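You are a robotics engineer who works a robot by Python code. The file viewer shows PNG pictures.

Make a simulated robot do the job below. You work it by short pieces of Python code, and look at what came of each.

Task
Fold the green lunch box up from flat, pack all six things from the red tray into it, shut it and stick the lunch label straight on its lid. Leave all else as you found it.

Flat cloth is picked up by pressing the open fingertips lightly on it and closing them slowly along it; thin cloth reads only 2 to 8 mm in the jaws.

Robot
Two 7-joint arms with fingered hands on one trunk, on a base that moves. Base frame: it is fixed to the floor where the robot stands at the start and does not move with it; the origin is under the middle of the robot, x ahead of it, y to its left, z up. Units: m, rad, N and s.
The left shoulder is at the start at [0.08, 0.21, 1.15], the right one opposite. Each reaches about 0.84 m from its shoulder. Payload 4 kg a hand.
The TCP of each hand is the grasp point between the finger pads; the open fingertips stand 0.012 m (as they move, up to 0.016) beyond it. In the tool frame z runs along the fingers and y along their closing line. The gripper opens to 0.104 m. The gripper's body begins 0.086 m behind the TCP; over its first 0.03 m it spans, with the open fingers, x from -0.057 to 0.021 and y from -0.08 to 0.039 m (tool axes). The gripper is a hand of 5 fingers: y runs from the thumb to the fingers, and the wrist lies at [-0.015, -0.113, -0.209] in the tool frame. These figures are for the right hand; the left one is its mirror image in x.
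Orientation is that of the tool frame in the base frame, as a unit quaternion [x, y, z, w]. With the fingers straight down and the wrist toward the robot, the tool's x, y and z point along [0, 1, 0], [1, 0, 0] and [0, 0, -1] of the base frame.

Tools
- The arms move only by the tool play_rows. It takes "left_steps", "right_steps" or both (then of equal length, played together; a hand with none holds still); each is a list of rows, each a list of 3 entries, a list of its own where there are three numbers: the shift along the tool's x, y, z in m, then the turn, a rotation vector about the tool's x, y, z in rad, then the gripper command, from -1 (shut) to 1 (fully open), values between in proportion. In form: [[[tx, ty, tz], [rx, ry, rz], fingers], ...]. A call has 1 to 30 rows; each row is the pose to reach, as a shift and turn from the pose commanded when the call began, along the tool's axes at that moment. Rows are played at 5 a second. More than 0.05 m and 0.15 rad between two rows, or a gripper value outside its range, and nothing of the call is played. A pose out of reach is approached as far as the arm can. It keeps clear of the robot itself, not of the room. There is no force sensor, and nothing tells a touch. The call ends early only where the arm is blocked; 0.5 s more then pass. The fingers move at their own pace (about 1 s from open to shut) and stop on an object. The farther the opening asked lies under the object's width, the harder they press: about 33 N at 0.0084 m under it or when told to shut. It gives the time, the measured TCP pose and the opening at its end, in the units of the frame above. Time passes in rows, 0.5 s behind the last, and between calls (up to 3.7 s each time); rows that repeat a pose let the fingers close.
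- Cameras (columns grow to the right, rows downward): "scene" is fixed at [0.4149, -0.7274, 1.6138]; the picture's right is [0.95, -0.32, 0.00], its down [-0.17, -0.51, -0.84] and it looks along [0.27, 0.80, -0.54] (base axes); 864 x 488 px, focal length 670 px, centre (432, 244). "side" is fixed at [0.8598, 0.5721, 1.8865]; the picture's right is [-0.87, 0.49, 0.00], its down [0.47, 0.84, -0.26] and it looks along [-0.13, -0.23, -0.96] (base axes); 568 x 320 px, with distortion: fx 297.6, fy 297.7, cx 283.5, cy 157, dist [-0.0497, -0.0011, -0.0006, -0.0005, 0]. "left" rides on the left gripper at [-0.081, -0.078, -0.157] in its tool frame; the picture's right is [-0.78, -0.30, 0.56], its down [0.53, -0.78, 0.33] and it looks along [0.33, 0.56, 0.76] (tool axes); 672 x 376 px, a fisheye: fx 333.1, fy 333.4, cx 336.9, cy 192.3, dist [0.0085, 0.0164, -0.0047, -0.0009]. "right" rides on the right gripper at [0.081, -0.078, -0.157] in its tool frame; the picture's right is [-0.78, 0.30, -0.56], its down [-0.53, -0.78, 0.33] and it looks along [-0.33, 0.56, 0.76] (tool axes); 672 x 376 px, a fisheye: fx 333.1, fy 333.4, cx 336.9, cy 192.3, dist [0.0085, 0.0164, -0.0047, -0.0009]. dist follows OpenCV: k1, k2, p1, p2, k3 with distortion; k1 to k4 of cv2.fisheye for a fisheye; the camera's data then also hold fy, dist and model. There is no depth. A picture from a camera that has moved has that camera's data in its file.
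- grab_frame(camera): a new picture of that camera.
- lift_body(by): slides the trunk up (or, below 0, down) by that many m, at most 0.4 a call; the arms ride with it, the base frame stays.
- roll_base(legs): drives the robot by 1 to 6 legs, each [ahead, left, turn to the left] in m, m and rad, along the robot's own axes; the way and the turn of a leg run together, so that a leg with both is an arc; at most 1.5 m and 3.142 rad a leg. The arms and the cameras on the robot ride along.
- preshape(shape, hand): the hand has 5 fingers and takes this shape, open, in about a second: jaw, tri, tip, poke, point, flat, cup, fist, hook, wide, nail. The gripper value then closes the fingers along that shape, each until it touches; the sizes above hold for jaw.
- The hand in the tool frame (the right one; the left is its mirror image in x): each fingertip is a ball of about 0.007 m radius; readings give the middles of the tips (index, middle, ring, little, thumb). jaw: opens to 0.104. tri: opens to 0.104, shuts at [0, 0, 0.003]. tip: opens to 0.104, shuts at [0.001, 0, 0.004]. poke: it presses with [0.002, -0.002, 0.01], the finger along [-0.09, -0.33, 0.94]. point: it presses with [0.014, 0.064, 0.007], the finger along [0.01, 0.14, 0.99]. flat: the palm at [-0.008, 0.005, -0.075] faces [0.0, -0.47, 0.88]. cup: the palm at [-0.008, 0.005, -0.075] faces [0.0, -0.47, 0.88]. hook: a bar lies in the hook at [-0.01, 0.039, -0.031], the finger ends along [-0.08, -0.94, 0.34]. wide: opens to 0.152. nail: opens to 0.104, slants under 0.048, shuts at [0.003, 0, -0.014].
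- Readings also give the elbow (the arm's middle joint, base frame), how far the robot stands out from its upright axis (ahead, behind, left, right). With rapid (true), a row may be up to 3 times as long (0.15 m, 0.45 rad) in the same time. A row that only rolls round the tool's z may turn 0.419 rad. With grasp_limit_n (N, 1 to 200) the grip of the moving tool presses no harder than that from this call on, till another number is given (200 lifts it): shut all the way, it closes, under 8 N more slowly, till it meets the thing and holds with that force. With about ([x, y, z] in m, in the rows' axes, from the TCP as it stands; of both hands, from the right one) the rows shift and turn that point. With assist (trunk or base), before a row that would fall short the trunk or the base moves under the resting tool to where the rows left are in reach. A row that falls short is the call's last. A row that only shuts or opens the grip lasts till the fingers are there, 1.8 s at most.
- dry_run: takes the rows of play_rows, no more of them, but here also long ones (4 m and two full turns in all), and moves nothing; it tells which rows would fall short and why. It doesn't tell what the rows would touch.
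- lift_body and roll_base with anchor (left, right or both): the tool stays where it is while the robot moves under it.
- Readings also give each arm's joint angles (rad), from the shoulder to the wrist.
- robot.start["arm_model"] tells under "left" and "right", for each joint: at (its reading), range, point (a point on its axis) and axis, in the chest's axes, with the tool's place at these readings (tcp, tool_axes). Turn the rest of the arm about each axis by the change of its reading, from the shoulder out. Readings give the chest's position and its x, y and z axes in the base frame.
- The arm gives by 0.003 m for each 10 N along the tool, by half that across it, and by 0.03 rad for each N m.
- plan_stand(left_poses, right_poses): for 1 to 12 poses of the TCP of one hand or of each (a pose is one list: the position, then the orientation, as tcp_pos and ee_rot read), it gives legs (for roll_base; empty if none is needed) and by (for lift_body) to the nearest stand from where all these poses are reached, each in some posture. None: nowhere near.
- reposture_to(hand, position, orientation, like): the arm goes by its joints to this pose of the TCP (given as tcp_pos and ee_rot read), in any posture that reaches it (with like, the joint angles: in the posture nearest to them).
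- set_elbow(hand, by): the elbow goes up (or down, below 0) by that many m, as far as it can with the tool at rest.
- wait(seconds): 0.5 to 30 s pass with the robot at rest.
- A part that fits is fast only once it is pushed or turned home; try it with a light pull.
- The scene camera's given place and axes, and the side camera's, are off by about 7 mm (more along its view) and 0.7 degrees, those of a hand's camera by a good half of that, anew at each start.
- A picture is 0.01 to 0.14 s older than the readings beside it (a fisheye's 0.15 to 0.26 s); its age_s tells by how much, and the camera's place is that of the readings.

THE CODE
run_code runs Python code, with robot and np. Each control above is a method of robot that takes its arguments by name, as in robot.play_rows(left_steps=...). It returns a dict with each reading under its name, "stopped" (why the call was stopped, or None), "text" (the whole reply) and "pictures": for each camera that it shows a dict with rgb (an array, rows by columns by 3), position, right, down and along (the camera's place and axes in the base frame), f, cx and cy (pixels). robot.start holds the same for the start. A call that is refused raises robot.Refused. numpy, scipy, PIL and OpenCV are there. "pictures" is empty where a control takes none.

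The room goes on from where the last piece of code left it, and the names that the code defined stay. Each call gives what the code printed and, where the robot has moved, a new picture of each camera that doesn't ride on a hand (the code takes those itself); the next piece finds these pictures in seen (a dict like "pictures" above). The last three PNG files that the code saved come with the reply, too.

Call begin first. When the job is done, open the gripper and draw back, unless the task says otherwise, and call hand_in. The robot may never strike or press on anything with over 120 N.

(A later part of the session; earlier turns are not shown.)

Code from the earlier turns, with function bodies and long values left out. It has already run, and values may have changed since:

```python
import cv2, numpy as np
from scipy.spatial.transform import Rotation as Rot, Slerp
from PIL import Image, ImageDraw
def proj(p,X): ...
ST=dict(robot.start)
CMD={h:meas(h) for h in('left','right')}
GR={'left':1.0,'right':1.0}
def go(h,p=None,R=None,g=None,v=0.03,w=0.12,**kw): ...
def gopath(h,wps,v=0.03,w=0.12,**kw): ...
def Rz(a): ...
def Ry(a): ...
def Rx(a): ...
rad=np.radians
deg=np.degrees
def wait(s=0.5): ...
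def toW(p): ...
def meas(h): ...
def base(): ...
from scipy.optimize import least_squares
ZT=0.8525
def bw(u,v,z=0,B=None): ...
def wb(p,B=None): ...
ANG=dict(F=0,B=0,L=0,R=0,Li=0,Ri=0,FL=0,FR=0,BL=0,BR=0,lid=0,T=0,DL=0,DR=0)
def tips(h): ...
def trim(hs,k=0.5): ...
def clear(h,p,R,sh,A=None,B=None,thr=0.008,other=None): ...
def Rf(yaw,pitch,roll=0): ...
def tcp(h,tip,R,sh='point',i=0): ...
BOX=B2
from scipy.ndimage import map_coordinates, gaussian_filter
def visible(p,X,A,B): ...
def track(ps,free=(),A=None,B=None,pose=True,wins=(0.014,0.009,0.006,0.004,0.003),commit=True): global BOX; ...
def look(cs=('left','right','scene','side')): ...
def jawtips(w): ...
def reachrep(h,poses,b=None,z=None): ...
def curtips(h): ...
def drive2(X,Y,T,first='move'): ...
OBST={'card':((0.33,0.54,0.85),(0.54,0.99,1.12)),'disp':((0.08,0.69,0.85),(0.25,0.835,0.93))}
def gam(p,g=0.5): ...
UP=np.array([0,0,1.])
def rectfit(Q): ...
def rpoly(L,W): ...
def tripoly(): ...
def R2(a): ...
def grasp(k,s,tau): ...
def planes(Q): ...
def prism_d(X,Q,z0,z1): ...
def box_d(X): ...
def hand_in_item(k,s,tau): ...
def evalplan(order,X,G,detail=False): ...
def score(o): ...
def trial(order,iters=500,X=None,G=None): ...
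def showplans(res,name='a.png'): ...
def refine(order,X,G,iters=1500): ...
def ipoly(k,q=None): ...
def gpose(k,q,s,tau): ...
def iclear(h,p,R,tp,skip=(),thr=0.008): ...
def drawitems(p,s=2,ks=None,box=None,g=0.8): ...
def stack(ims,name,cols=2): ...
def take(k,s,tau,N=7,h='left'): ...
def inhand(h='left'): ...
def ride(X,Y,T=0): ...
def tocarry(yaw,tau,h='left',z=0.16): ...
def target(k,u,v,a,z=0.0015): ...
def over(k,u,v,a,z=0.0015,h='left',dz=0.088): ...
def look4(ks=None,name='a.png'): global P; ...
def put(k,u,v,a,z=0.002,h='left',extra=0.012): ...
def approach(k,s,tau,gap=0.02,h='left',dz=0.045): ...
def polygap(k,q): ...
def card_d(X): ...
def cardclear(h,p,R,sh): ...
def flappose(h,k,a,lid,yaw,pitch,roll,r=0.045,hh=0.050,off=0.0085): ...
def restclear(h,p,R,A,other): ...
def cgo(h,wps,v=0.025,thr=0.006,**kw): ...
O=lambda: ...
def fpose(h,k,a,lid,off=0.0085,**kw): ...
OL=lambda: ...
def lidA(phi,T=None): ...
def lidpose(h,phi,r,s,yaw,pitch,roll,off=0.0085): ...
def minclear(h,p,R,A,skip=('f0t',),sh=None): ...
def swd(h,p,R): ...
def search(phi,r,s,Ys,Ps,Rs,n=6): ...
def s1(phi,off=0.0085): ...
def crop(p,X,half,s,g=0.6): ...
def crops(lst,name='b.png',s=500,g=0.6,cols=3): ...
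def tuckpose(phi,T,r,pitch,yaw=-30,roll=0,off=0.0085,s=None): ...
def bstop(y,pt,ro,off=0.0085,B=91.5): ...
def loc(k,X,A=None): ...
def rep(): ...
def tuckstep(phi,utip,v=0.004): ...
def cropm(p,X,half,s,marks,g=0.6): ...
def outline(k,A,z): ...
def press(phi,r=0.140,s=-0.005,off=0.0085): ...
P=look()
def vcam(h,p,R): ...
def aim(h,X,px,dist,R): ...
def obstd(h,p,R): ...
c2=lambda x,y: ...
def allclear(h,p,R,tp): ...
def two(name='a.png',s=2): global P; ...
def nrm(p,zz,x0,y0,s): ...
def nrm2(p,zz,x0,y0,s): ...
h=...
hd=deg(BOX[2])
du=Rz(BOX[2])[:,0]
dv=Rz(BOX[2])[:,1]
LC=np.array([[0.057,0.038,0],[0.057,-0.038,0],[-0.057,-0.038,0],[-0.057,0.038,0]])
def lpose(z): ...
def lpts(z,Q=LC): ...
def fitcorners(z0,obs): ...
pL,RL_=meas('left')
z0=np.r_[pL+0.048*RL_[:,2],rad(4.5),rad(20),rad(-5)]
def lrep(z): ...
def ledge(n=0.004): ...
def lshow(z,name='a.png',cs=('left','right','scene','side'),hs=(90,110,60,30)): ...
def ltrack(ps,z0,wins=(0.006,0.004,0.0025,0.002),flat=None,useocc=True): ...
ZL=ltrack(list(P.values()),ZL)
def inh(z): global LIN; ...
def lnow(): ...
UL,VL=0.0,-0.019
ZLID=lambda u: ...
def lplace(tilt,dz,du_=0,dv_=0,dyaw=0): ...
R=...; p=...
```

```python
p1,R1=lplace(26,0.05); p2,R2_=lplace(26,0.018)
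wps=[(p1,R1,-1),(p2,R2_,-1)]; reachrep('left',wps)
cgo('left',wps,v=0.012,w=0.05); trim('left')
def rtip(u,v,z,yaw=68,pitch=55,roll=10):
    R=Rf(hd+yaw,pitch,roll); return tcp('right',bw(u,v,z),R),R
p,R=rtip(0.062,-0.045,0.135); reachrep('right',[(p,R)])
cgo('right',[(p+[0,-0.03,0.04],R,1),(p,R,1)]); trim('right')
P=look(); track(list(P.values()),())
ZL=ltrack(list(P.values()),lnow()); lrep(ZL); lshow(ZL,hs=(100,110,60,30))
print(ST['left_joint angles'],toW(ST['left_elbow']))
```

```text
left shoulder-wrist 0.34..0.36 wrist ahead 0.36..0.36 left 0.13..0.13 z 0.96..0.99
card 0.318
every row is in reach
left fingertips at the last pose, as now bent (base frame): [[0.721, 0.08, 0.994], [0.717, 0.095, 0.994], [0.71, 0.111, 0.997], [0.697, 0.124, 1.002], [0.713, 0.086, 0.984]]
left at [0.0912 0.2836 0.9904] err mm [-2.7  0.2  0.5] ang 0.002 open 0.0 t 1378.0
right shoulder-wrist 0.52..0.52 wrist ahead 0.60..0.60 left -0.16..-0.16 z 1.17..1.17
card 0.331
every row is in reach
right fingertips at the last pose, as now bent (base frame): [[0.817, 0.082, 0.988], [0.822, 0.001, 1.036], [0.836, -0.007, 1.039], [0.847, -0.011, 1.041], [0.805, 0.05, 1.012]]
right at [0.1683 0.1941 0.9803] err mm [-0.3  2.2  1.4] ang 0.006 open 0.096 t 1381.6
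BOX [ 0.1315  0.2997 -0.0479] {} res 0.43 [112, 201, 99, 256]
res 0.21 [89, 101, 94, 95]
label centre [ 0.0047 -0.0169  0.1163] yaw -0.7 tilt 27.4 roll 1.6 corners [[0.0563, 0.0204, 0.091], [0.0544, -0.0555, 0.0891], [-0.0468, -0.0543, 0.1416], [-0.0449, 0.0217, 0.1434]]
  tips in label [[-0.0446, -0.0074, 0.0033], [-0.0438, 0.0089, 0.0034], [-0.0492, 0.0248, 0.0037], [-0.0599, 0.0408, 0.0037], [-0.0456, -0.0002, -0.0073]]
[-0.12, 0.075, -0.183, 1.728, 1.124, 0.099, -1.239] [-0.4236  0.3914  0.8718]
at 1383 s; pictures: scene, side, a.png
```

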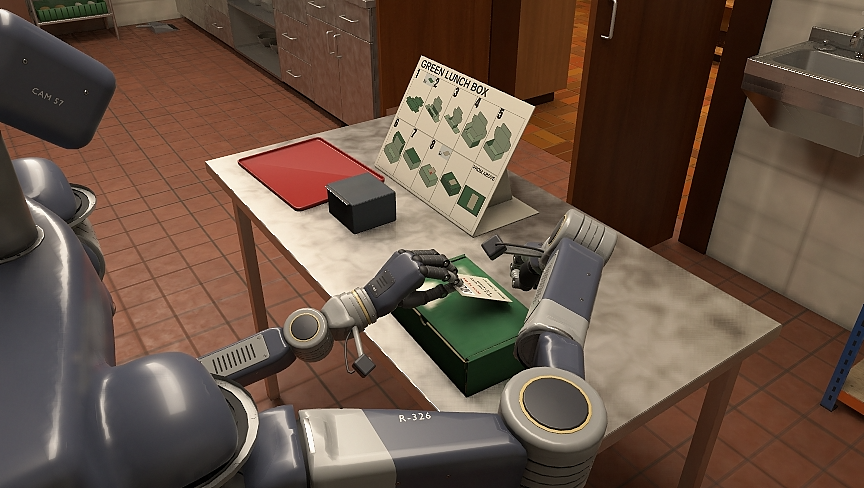

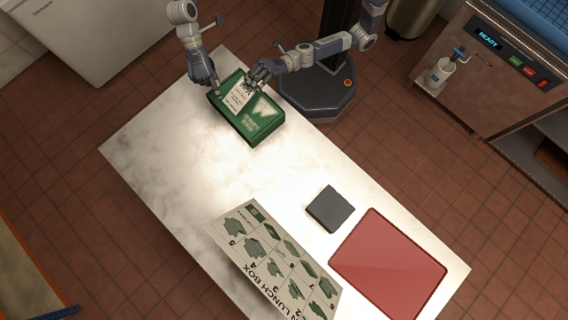

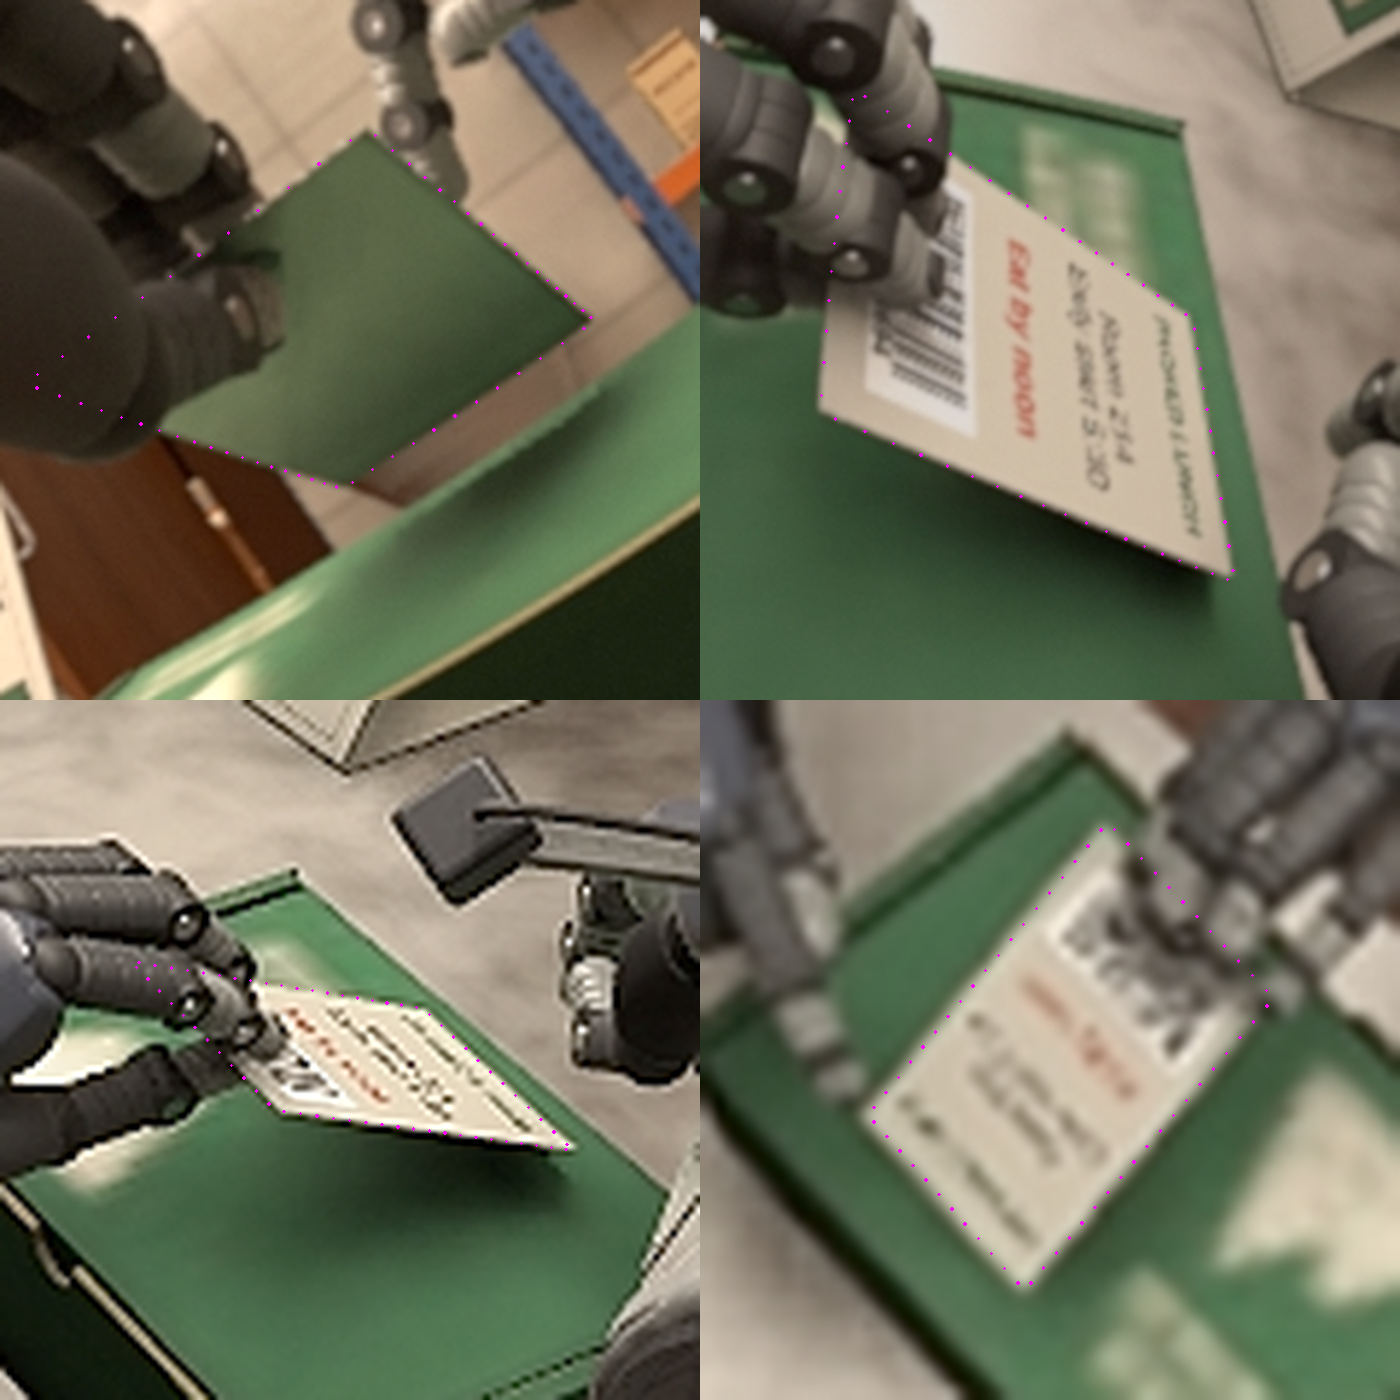

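```python
inh(ZL)
def lmove(tilt,dz,v=0.004,**kw):
    p,R=lplace(tilt,dz,**kw); pm,Rm=meas('left'); pc,Rc_=CMD['left'][:2]
    go('left',pc+(p-pm),R@Rm.T@Rc_,v=v,w=0.02); wait(0.6)
def lmeas(name='a.png'):
    global P,ZL
    P=look(); ZL=ltrack(list(P.values()),lnow() if GR['left']==-1 else ZL); lrep(ZL)
    if name: lshow(ZL,name,hs=(100,110,60,30))
lmove(26,0.007); lmeas(None); inh(ZL)
def borth(p,z,res=0.0004,ur=(-0.10,0.10),vr=(-0.14,0.14),marks=True,g=0.8):
    us=np.arange(ur[1],ur[0],-res); vs=np.arange(vr[1],vr[0],-res); V,U=np.meshgrid(vs,us)
    X=np.c_[U.ravel(),V.ravel(),np.zeros(U.size)]@Rz(BOX[2]).T+[BOX[0],BOX[1],ZT+z]; uv=proj(p,X).astype(np.float32)
    im=Image.fromarray(cv2.remap(gam(p,g)['rgb'],uv[:,0].reshape(U.shape),uv[:,1].reshape(U.shape),cv2.INTER_CUBIC)); d=ImageDraw.Draw(im)
    f=lambda u,v:((vr[1]-v)/res,(ur[1]-u)/res)
    if marks:
        for (u0,u1,v0,v1),col in (((-0.078,0.078,-0.111,0.111),'yellow'),((UL-0.057,UL+0.057,VL-0.038,VL+0.038),'magenta')):
            for t in np.linspace(0,1,13):
                for u,v in ((u0,v0+(v1-v0)*t),(u1,v0+(v1-v0)*t),(u0+(u1-u0)*t,v0),(u0+(u1-u0)*t,v1)):
                    x,y=f(u,v); d.ellipse([x-1,y-1,x+1,y+1],fill=col)
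    return im
stack([borth(P[c],0.073) for c in ('right','scene','side')],'b.png')
```

```text
left at [0.0921 0.2833 0.9787] err mm [-2.2  2.7  0.9] ang 0.003 open 0.0 t 1383.9
res 0.32 [86, 101, 92, 100]
label centre [ 0.0057 -0.0179  0.1079] yaw 0.8 tilt 25.8 roll 0.8 corners [[0.0567, 0.0209, 0.0836], [0.0573, -0.0551, 0.0827], [-0.0453, -0.0566, 0.1322], [-0.0459, 0.0194, 0.1332]]
  tips in label [[-0.044, -0.0063, 0.0021], [-0.0449, 0.009, 0.003], [-0.0492, 0.0256, 0.003], [-0.0595, 0.0419, 0.0029], [-0.0459, 0.0007, -0.0091]]
at 1384 s; pictures: scene, side, b.png
```

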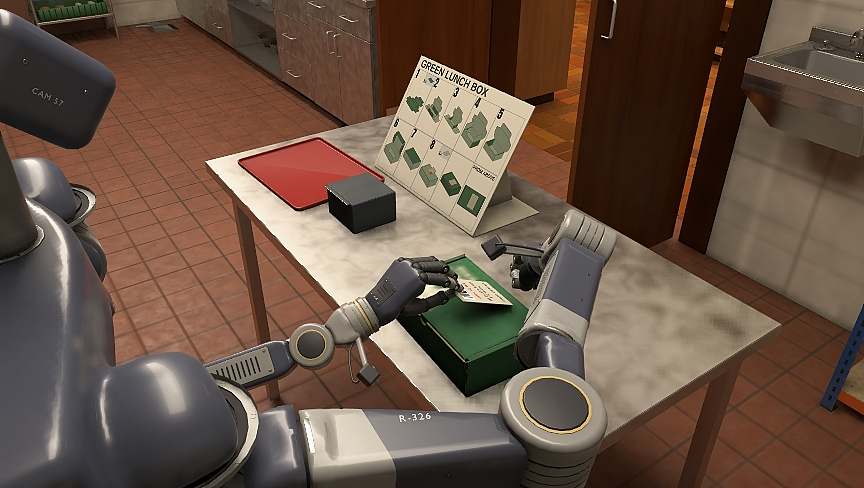

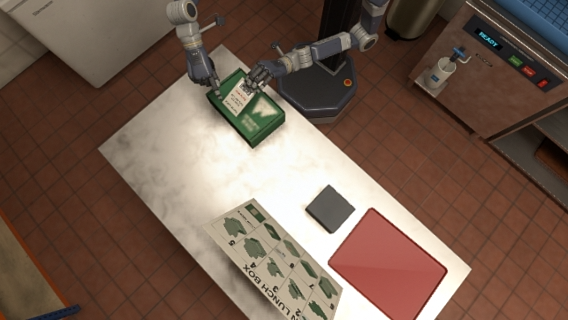

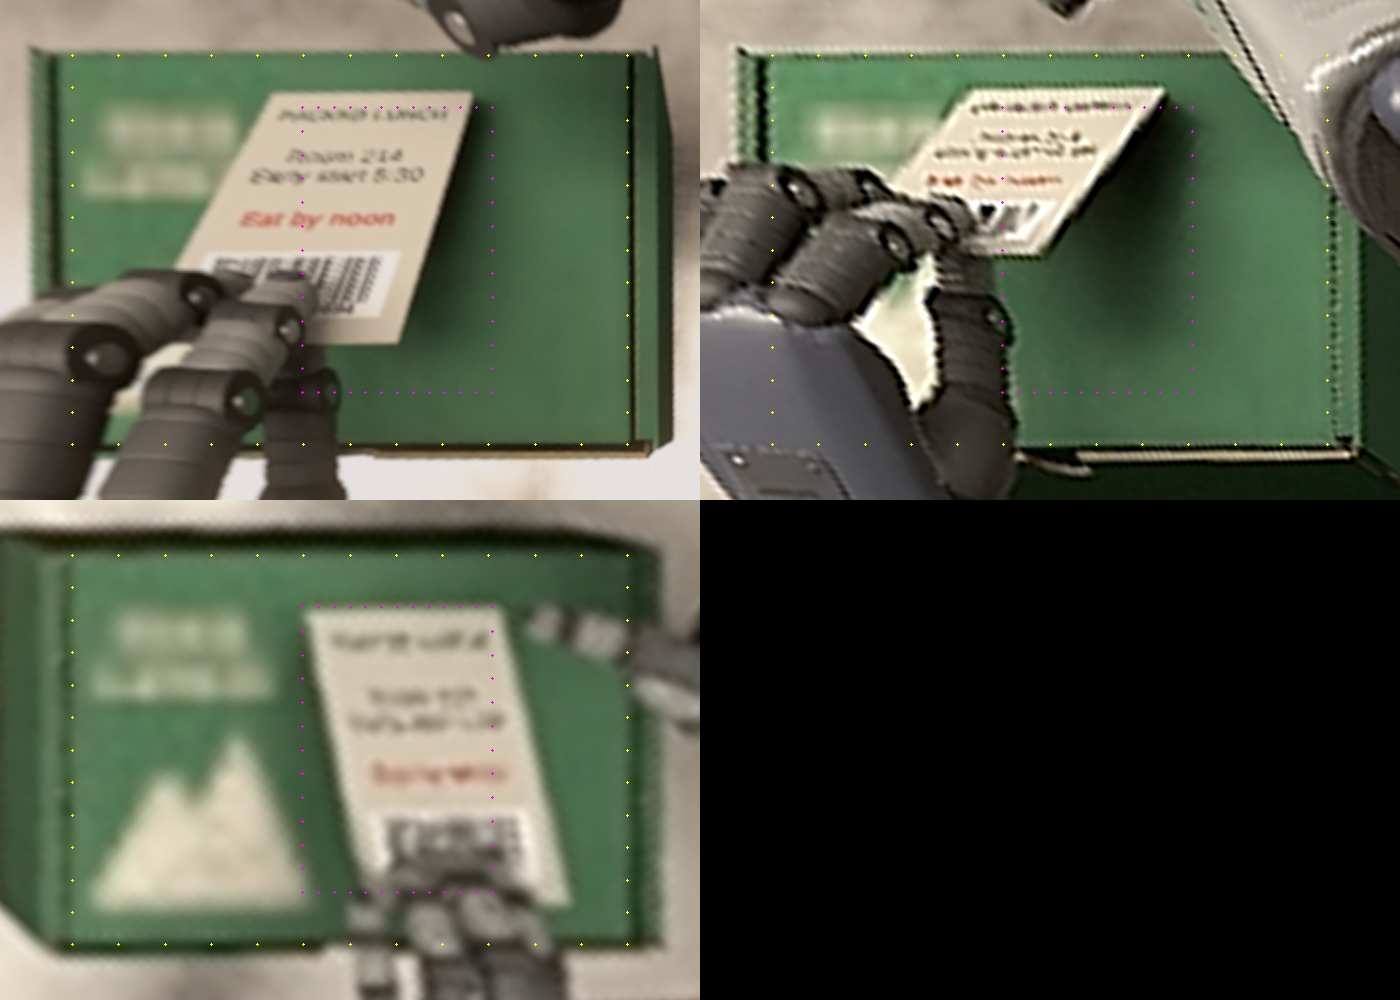

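```python
lmove(26,0.004,v=0.002); lmeas(None)
p,R=CMD['left'][:2]; go('left',p+[0,0,-0.004],R,v=0.0015); wait(0.6); lmeas(None)
p,R=CMD['left'][:2]; go('left',p+[0,0,-0.003]-0.0013*du,R,v=0.0015); wait(0.6); lmeas()
stack([borth(P[c],0.0735) for c in ('right','scene')],'b.png')
```

```text
left at [0.0931 0.2829 0.972 ] err mm [-1.4  2.9 -0.3] ang 0.003 open 0.0 t 1385.3
res 0.29 [73, 100, 90, 100]
label centre [ 0.0063 -0.017   0.1002] yaw 0.2 tilt 25.7 roll 0.9 corners [[0.0578, 0.0211, 0.076], [0.0575, -0.0549, 0.0749], [-0.0452, -0.0551, 0.1244], [-0.0449, 0.0208, 0.1254]]
  tips in label [[-0.044, -0.0077, 0.0032], [-0.0448, 0.0076, 0.0039], [-0.0492, 0.0242, 0.0037], [-0.0595, 0.0404, 0.0036], [-0.0459, -0.0008, -0.0081]]
left at [0.0933 0.2831 0.9682] err mm [-1.1  3.  -0.1] ang 0.003 open 0.0 t 1386.7
res 0.3 [67, 102, 90, 101]
label centre [ 0.0079 -0.018   0.0984] yaw 0.3 tilt 23.9 roll 0.9 corners [[0.06, 0.0203, 0.0759], [0.0599, -0.0557, 0.0747], [-0.0443, -0.0563, 0.1209], [-0.0442, 0.0196, 0.1221]]
  tips in label [[-0.0444, -0.0061, 0.0023], [-0.0452, 0.0092, 0.003], [-0.0495, 0.0259, 0.003], [-0.0598, 0.0421, 0.0031], [-0.0467, 0.0008, -0.0089]]
left at [0.0925 0.2821 0.9652] err mm [-0.6  2.  -0.1] ang 0.003 open 0.0 t 1388.6
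res 0.29 [83, 102, 92, 100]
label centre [ 0.0064 -0.0192  0.0976] yaw -0.3 tilt 21.3 roll 1.4 corners [[0.06, 0.0185, 0.0778], [0.0589, -0.0574, 0.076], [-0.0473, -0.0569, 0.1175], [-0.0462, 0.019, 0.1193]]
  tips in label [[-0.0426, -0.0064, 0.0024], [-0.0436, 0.0099, 0.0016], [-0.0479, 0.0255, 0.0029], [-0.0581, 0.0421, 0.0017], [-0.0455, 0.0004, -0.0088]]
at 1389 s; pictures: scene, side, a.png, b.png
```

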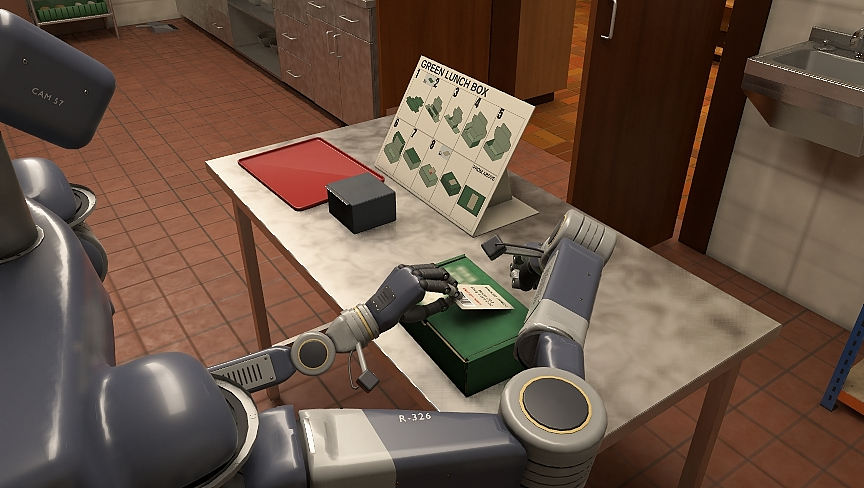

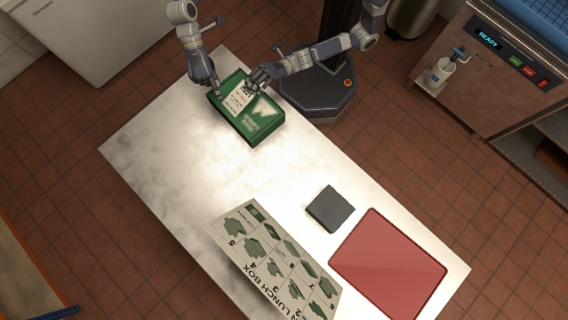

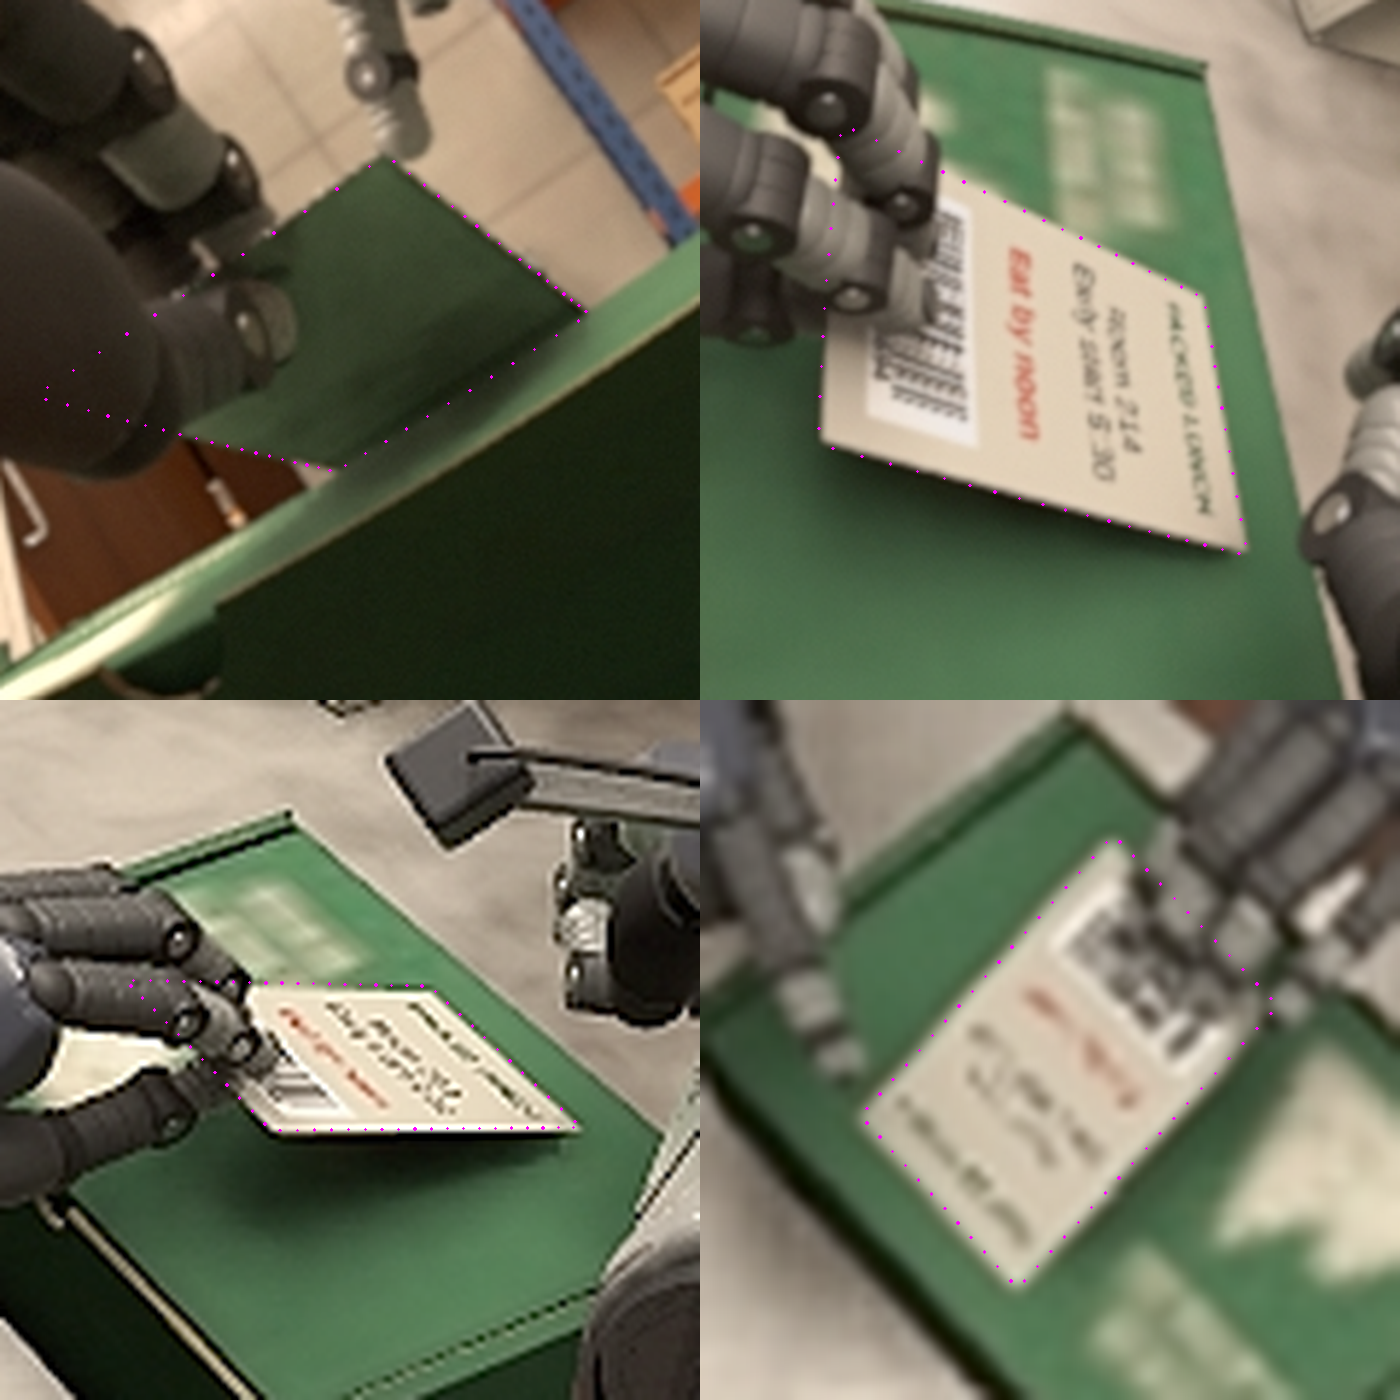

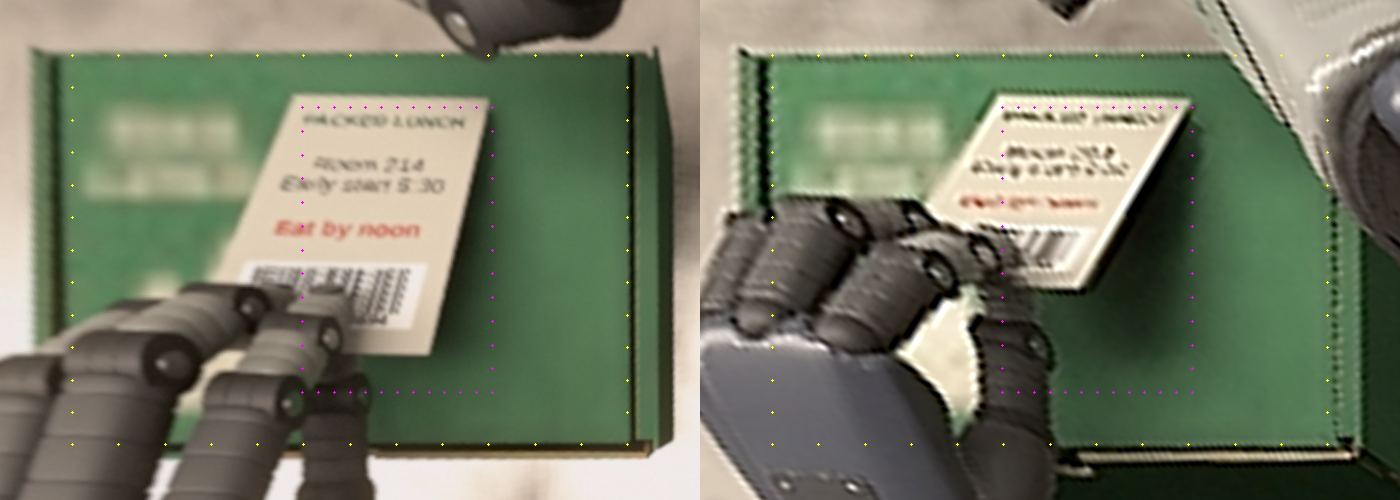

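```python
p,R=CMD['left'][:2]; pn=p+[0,0,-0.0062]-0.0045*du
print(clear('left',pn,R,curtips('left'),thr=0.015))
go('left',pn,R,v=0.0015); wait(0.6); lmeas(None)
p,R=rtip(0.051,-0.019,0.098); 
print(clear('right',p,R,curtips('right'),thr=0.02,other=OL()))
gopath('right',[(p+[0,0,0.02],R,1),(p,R,1)],v=0.01); trim('right')
lmeas(); print('right tip',wb(tips('right')[0]).round(4), 'in label',((tips('right')[0]-lpose(ZL)[0])@lpose(ZL)[1]).round(4))
stack([borth(P[c],0.0735) for c in ('right','scene')],'b.png')
```

```text
F:thp 10 | lid:thp 9 | T:thp 11
left at [0.0876 0.2833 0.9594] err mm [-1.1  3.   0.3] ang 0.003 open 0.0 t 1390.5
res 0.38 [81, 99, 94, 101]
label centre [ 0.0029 -0.0196  0.0944] yaw -0.7 tilt 17.7 roll 1.1 corners [[0.0578, 0.0178, 0.0777], [0.0565, -0.0582, 0.0764], [-0.0521, -0.0569, 0.111], [-0.0508, 0.019, 0.1124]]
  tips in label [[-0.0429, -0.0053, 0.0021], [-0.0436, 0.012, 0.0034], [-0.0483, 0.0265, 0.0031], [-0.0585, 0.043, 0.0025], [-0.0465, 0.0014, -0.0088]]
lid:f0t 17
right at [0.1556 0.2197 0.9424] err mm [-2.5  1.4  0.5] ang 0.004 open 0.096 t 1392.8
res 0.27 [83, 68, 52, 85]
label centre [ 0.0033 -0.0199  0.0942] yaw -0.8 tilt 17.6 roll 1.1 corners [[0.0584, 0.0173, 0.0775], [0.0568, -0.0587, 0.0762], [-0.0518, -0.0571, 0.1108], [-0.0503, 0.0188, 0.1121]]
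  tips in label [[-0.0434, -0.005, 0.0023], [-0.0441, 0.0123, 0.0036], [-0.0489, 0.0268, 0.0033], [-0.0591, 0.0433, 0.0027], [-0.047, 0.0017, -0.0086]]
right tip [ 0.0496 -0.0177  0.0966] in label [0.0434 0.0032 0.0163]
at 1394 s; pictures: scene, side, a.png, b.png
```

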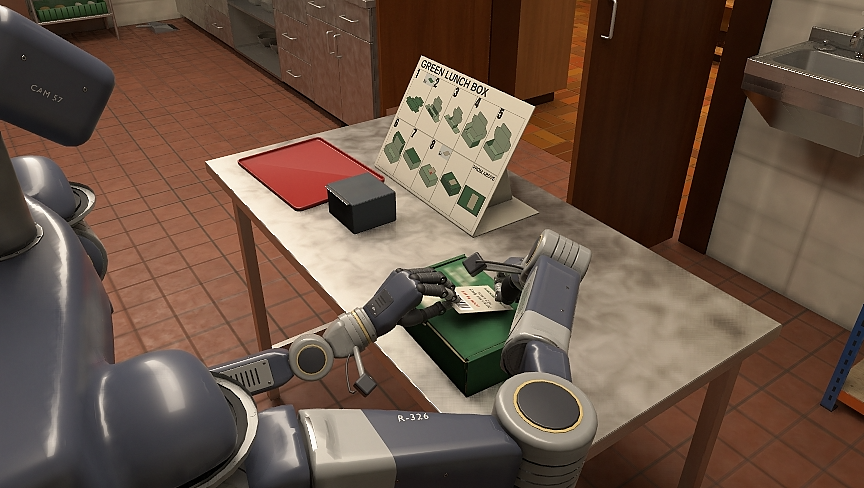

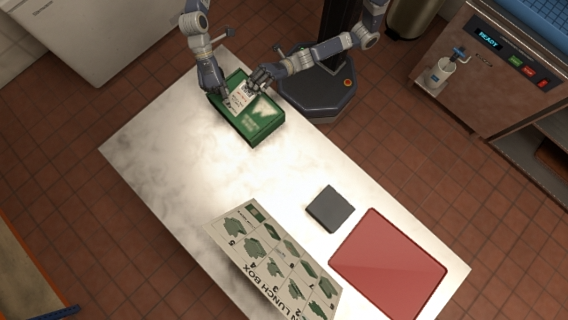

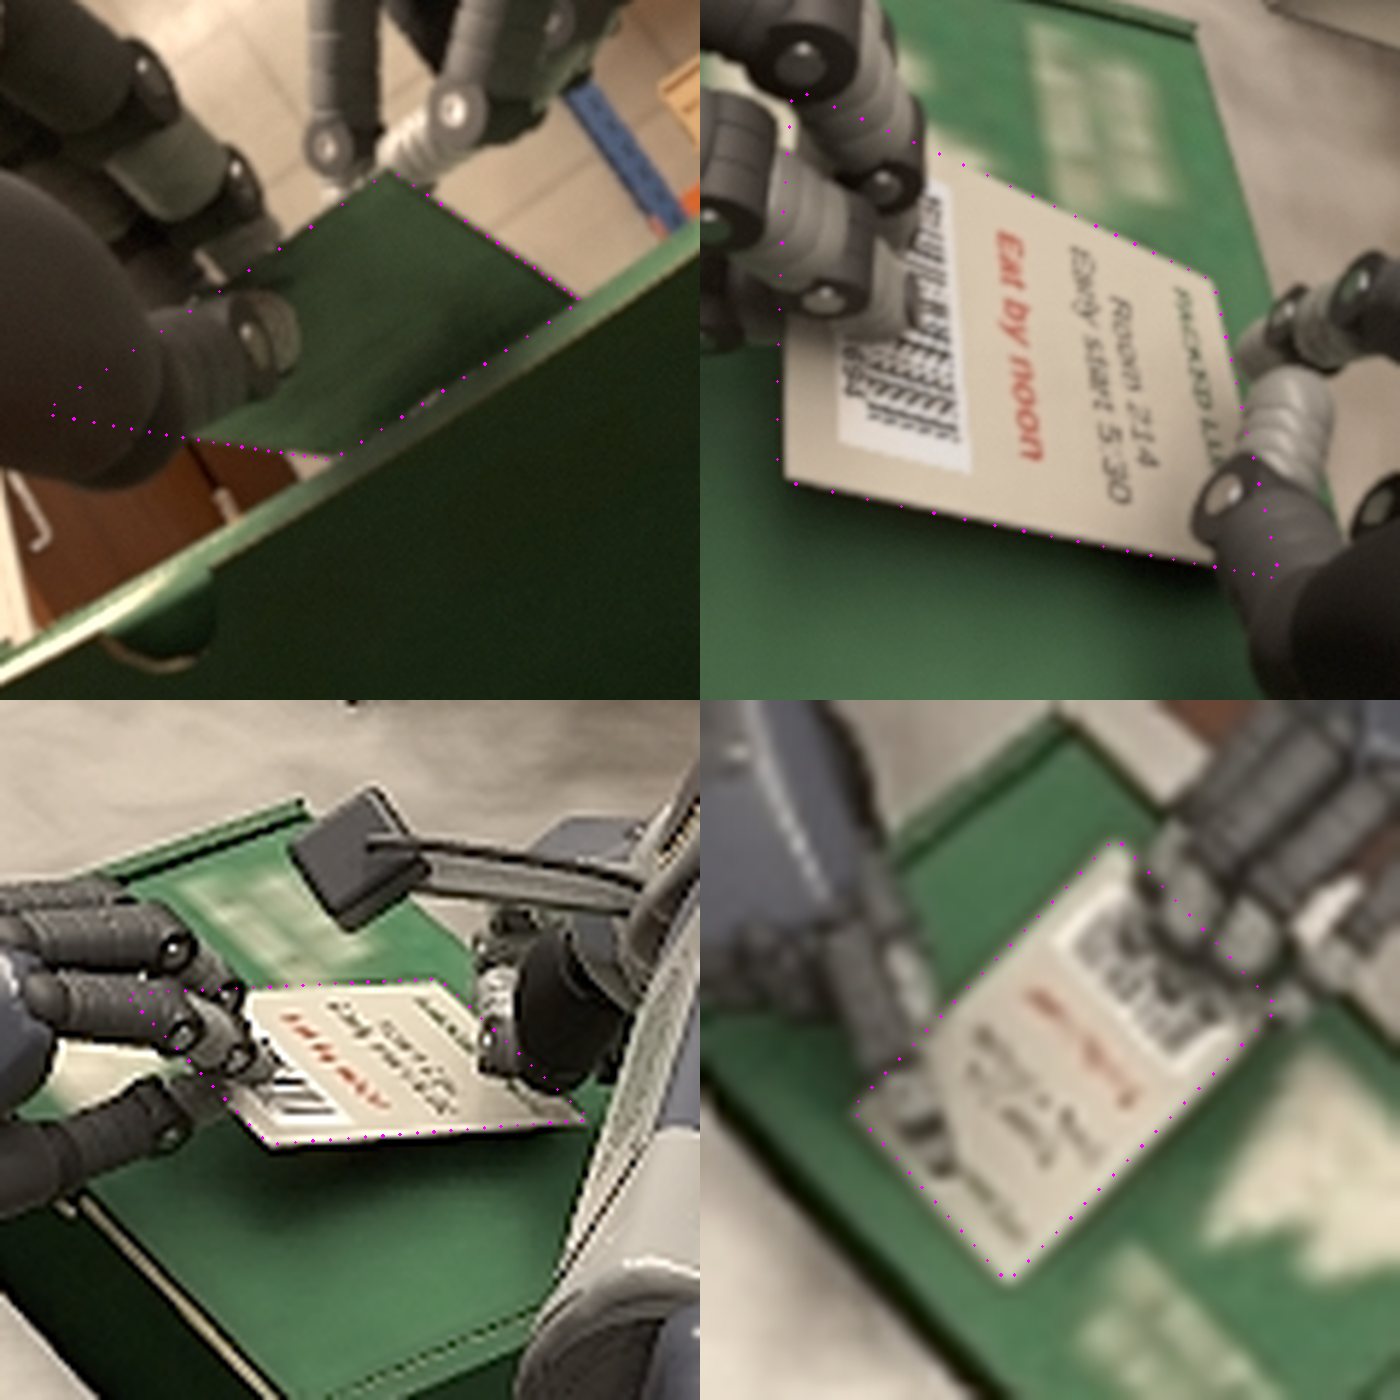

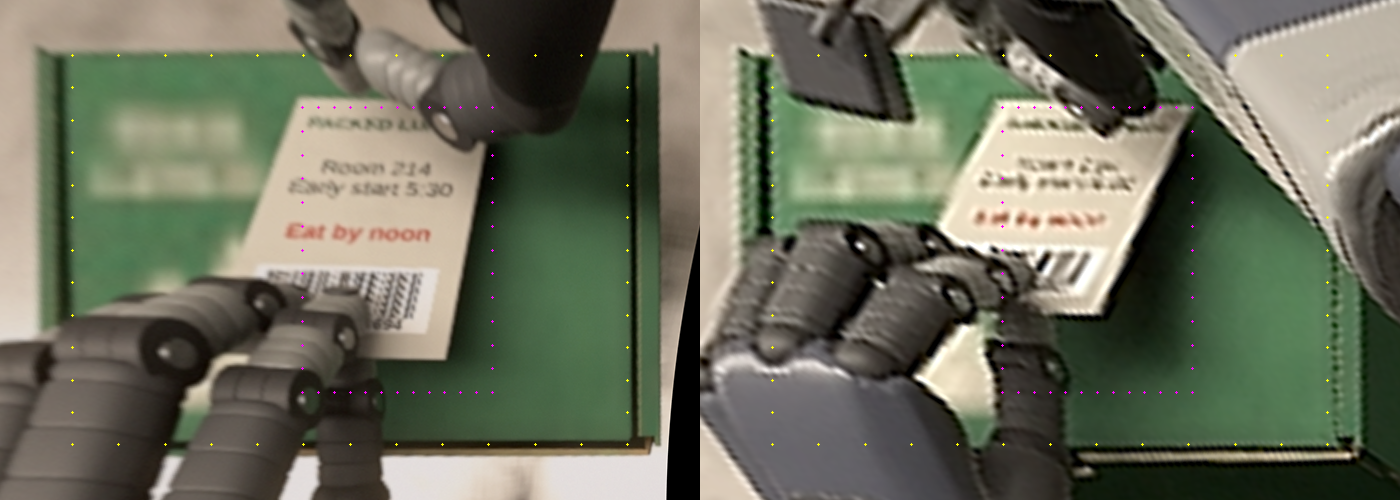

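```python
p,R=CMD['left'][:2]; c=lpose(ZL)[0]; Q=Rz(rad(1.0))@Rot.from_rotvec(-rad(0.8)*lpose(ZL)[1][:,0]).as_matrix()
go('left',c+Q@(p-c)+0.0007*dv-0.0004*du,Q@R,v=0.001,w=0.008); wait(0.6); lmeas(None)
def rto(u,v,z,sp=0.002):
    d=bw(u,v,z)-tips('right')[0]; p,R=CMD['right'][:2]; go('right',p+d,R,v=sp); wait(0.5); print('right tip',wb(tips('right')[0]).round(4))
rto(0.052,-0.019,0.090,0.003)
rto(0.052,-0.019,0.0845,0.0015)
lmeas()
```

```text
left at [0.0869 0.2844 0.9593] err mm [-1.4  4.1  0.2] ang 0.005 open 0.0 t 1394.8
res 0.19 [83, 70, 55, 79]
label centre [ 0.0016 -0.0187  0.0935] yaw -0.1 tilt 18.2 roll 0.4 corners [[0.0559, 0.0192, 0.0759], [0.0556, -0.0568, 0.0754], [-0.0527, -0.0566, 0.1111], [-0.0524, 0.0194, 0.1116]]
  tips in label [[-0.0427, -0.0047, 0.0028], [-0.0436, 0.0127, 0.004], [-0.0485, 0.0271, 0.0036], [-0.0589, 0.0435, 0.0028], [-0.0463, 0.002, -0.0082]]
right at [0.1594 0.2185 0.9358] err mm [-0.9  1.5  0.4] ang 0.002 open 0.096 t 1396.3
right tip [ 0.0517 -0.0193  0.091 ]
right at [0.1595 0.2194 0.9297] err mm [-1.1  2.2  0.9] ang 0.002 open 0.096 t 1398.1
right tip [ 0.0518 -0.0184  0.0846]
res 0.22 [79, 71, 48, 73]
label centre [ 0.001  -0.0189  0.0936] yaw -0.1 tilt 18.4 roll 0.6 corners [[0.0553, 0.019, 0.076], [0.0549, -0.057, 0.0752], [-0.0533, -0.0568, 0.1112], [-0.0529, 0.0192, 0.112]]
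  tips in label [[-0.0421, -0.0044, 0.0028], [-0.043, 0.0129, 0.0039], [-0.0479, 0.0274, 0.0034], [-0.0583, 0.0438, 0.0026], [-0.0456, 0.0022, -0.0082]]
at 1399 s; pictures: scene, side, a.png
```

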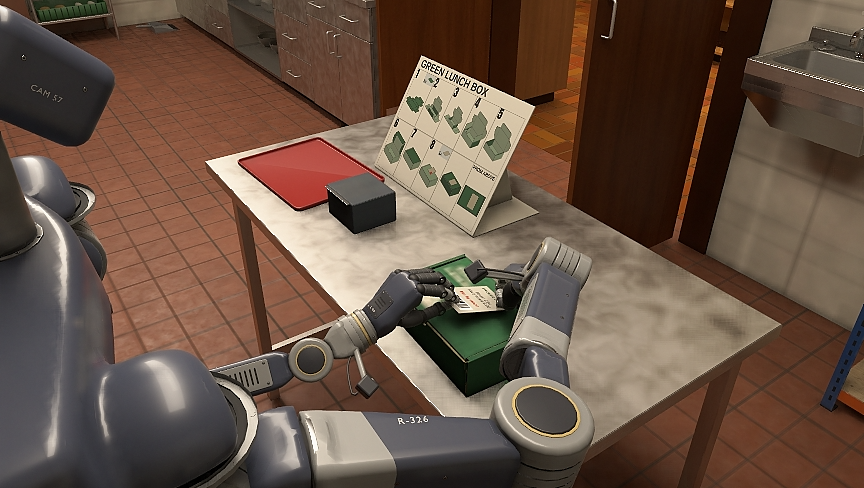

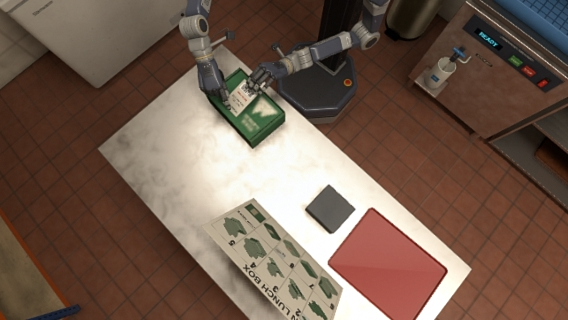

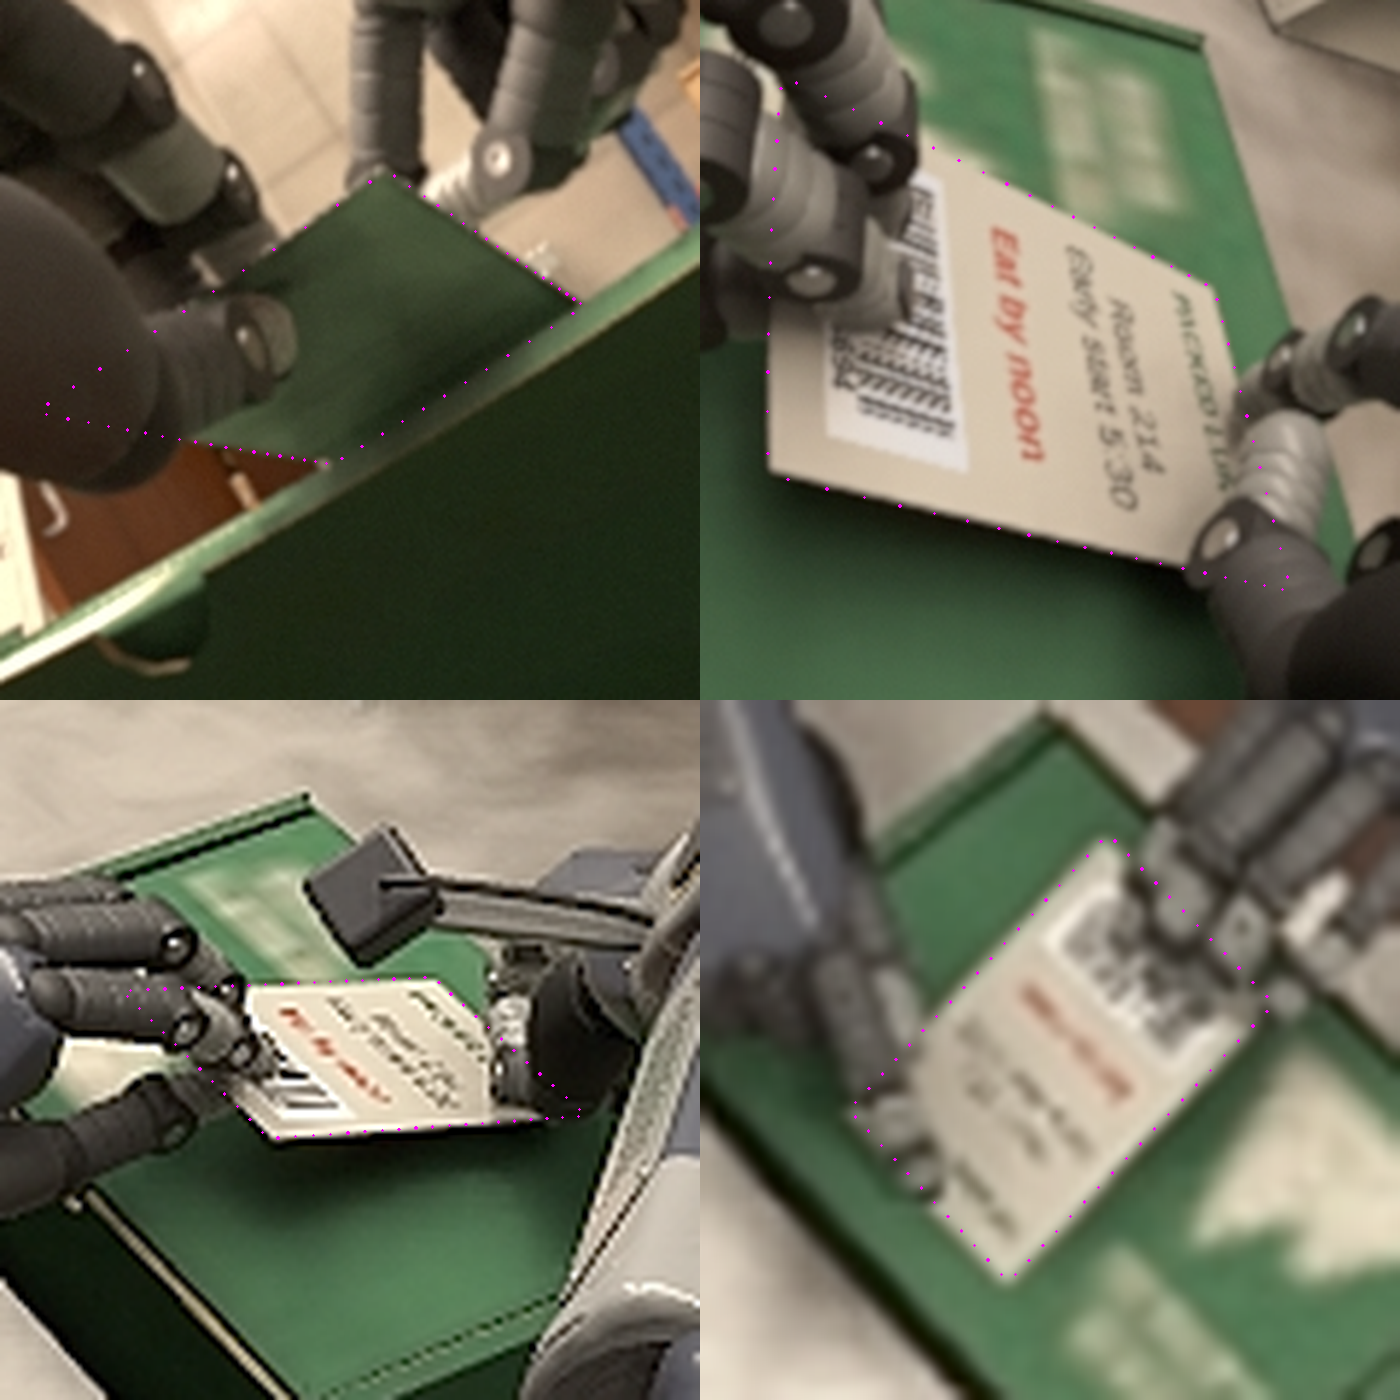

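```python
rto(0.050,-0.019,0.0895,0.002)
p,R=CMD['left'][:2]; go('left',p+0.0015*du,R,v=0.001); wait(0.5)
rto(0.049,-0.019,0.0865,0.0015)
p0=CMD['right'][0].copy()
for i in range(2):
    p,R=CMD['right'][:2]; go('right',p+[0,0,-0.002],R,v=0.001); wait(0.5); print(wb(tips('right')[0]).round(4),ST['right_fingertips'][0])
lmeas()
```

```text
right at [0.1575 0.2189 0.9341] err mm [-1.3  2.2  0.4] ang 0.002 open 0.096 t 1399.5
right tip [ 0.0499 -0.0189  0.0891]
left at [0.0888 0.2835 0.9602] err mm [-1.   3.3  1.1] ang 0.005 open 0.0 t 1400.7
right at [0.1565 0.2184 0.9329] err mm [-1.5  1.8  1.7] ang 0.002 open 0.096 t 1401.9
right tip [ 0.0487 -0.0195  0.0879]
right at [0.1572 0.2185 0.9303] err mm [-0.8  1.9  1.1] ang 0.002 open 0.096 t 1403.1
[ 0.0495 -0.0195  0.0853] [0.0139, 0.0626, 0.001]
right at [0.1575 0.2171 0.9282] err mm [-0.5  0.5  1. ] ang 0.002 open 0.096 t 1404.4
[ 0.0498 -0.0208  0.0831] [0.0139, 0.0626, 0.001]
res 0.21 [77, 71, 44, 76]
label centre [ 0.0032 -0.0178  0.0934] yaw 0.3 tilt 18.2 roll 1.1 corners [[0.0574, 0.0205, 0.0763], [0.0573, -0.0555, 0.0749], [-0.051, -0.056, 0.1105], [-0.0509, 0.0199, 0.1119]]
  tips in label [[-0.0427, -0.006, 0.0038], [-0.0435, 0.0114, 0.0048], [-0.0483, 0.0258, 0.0043], [-0.0586, 0.0423, 0.0034], [-0.0462, 0.0006, -0.0072]]
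at 1405 s; pictures: scene, side, a.png
```

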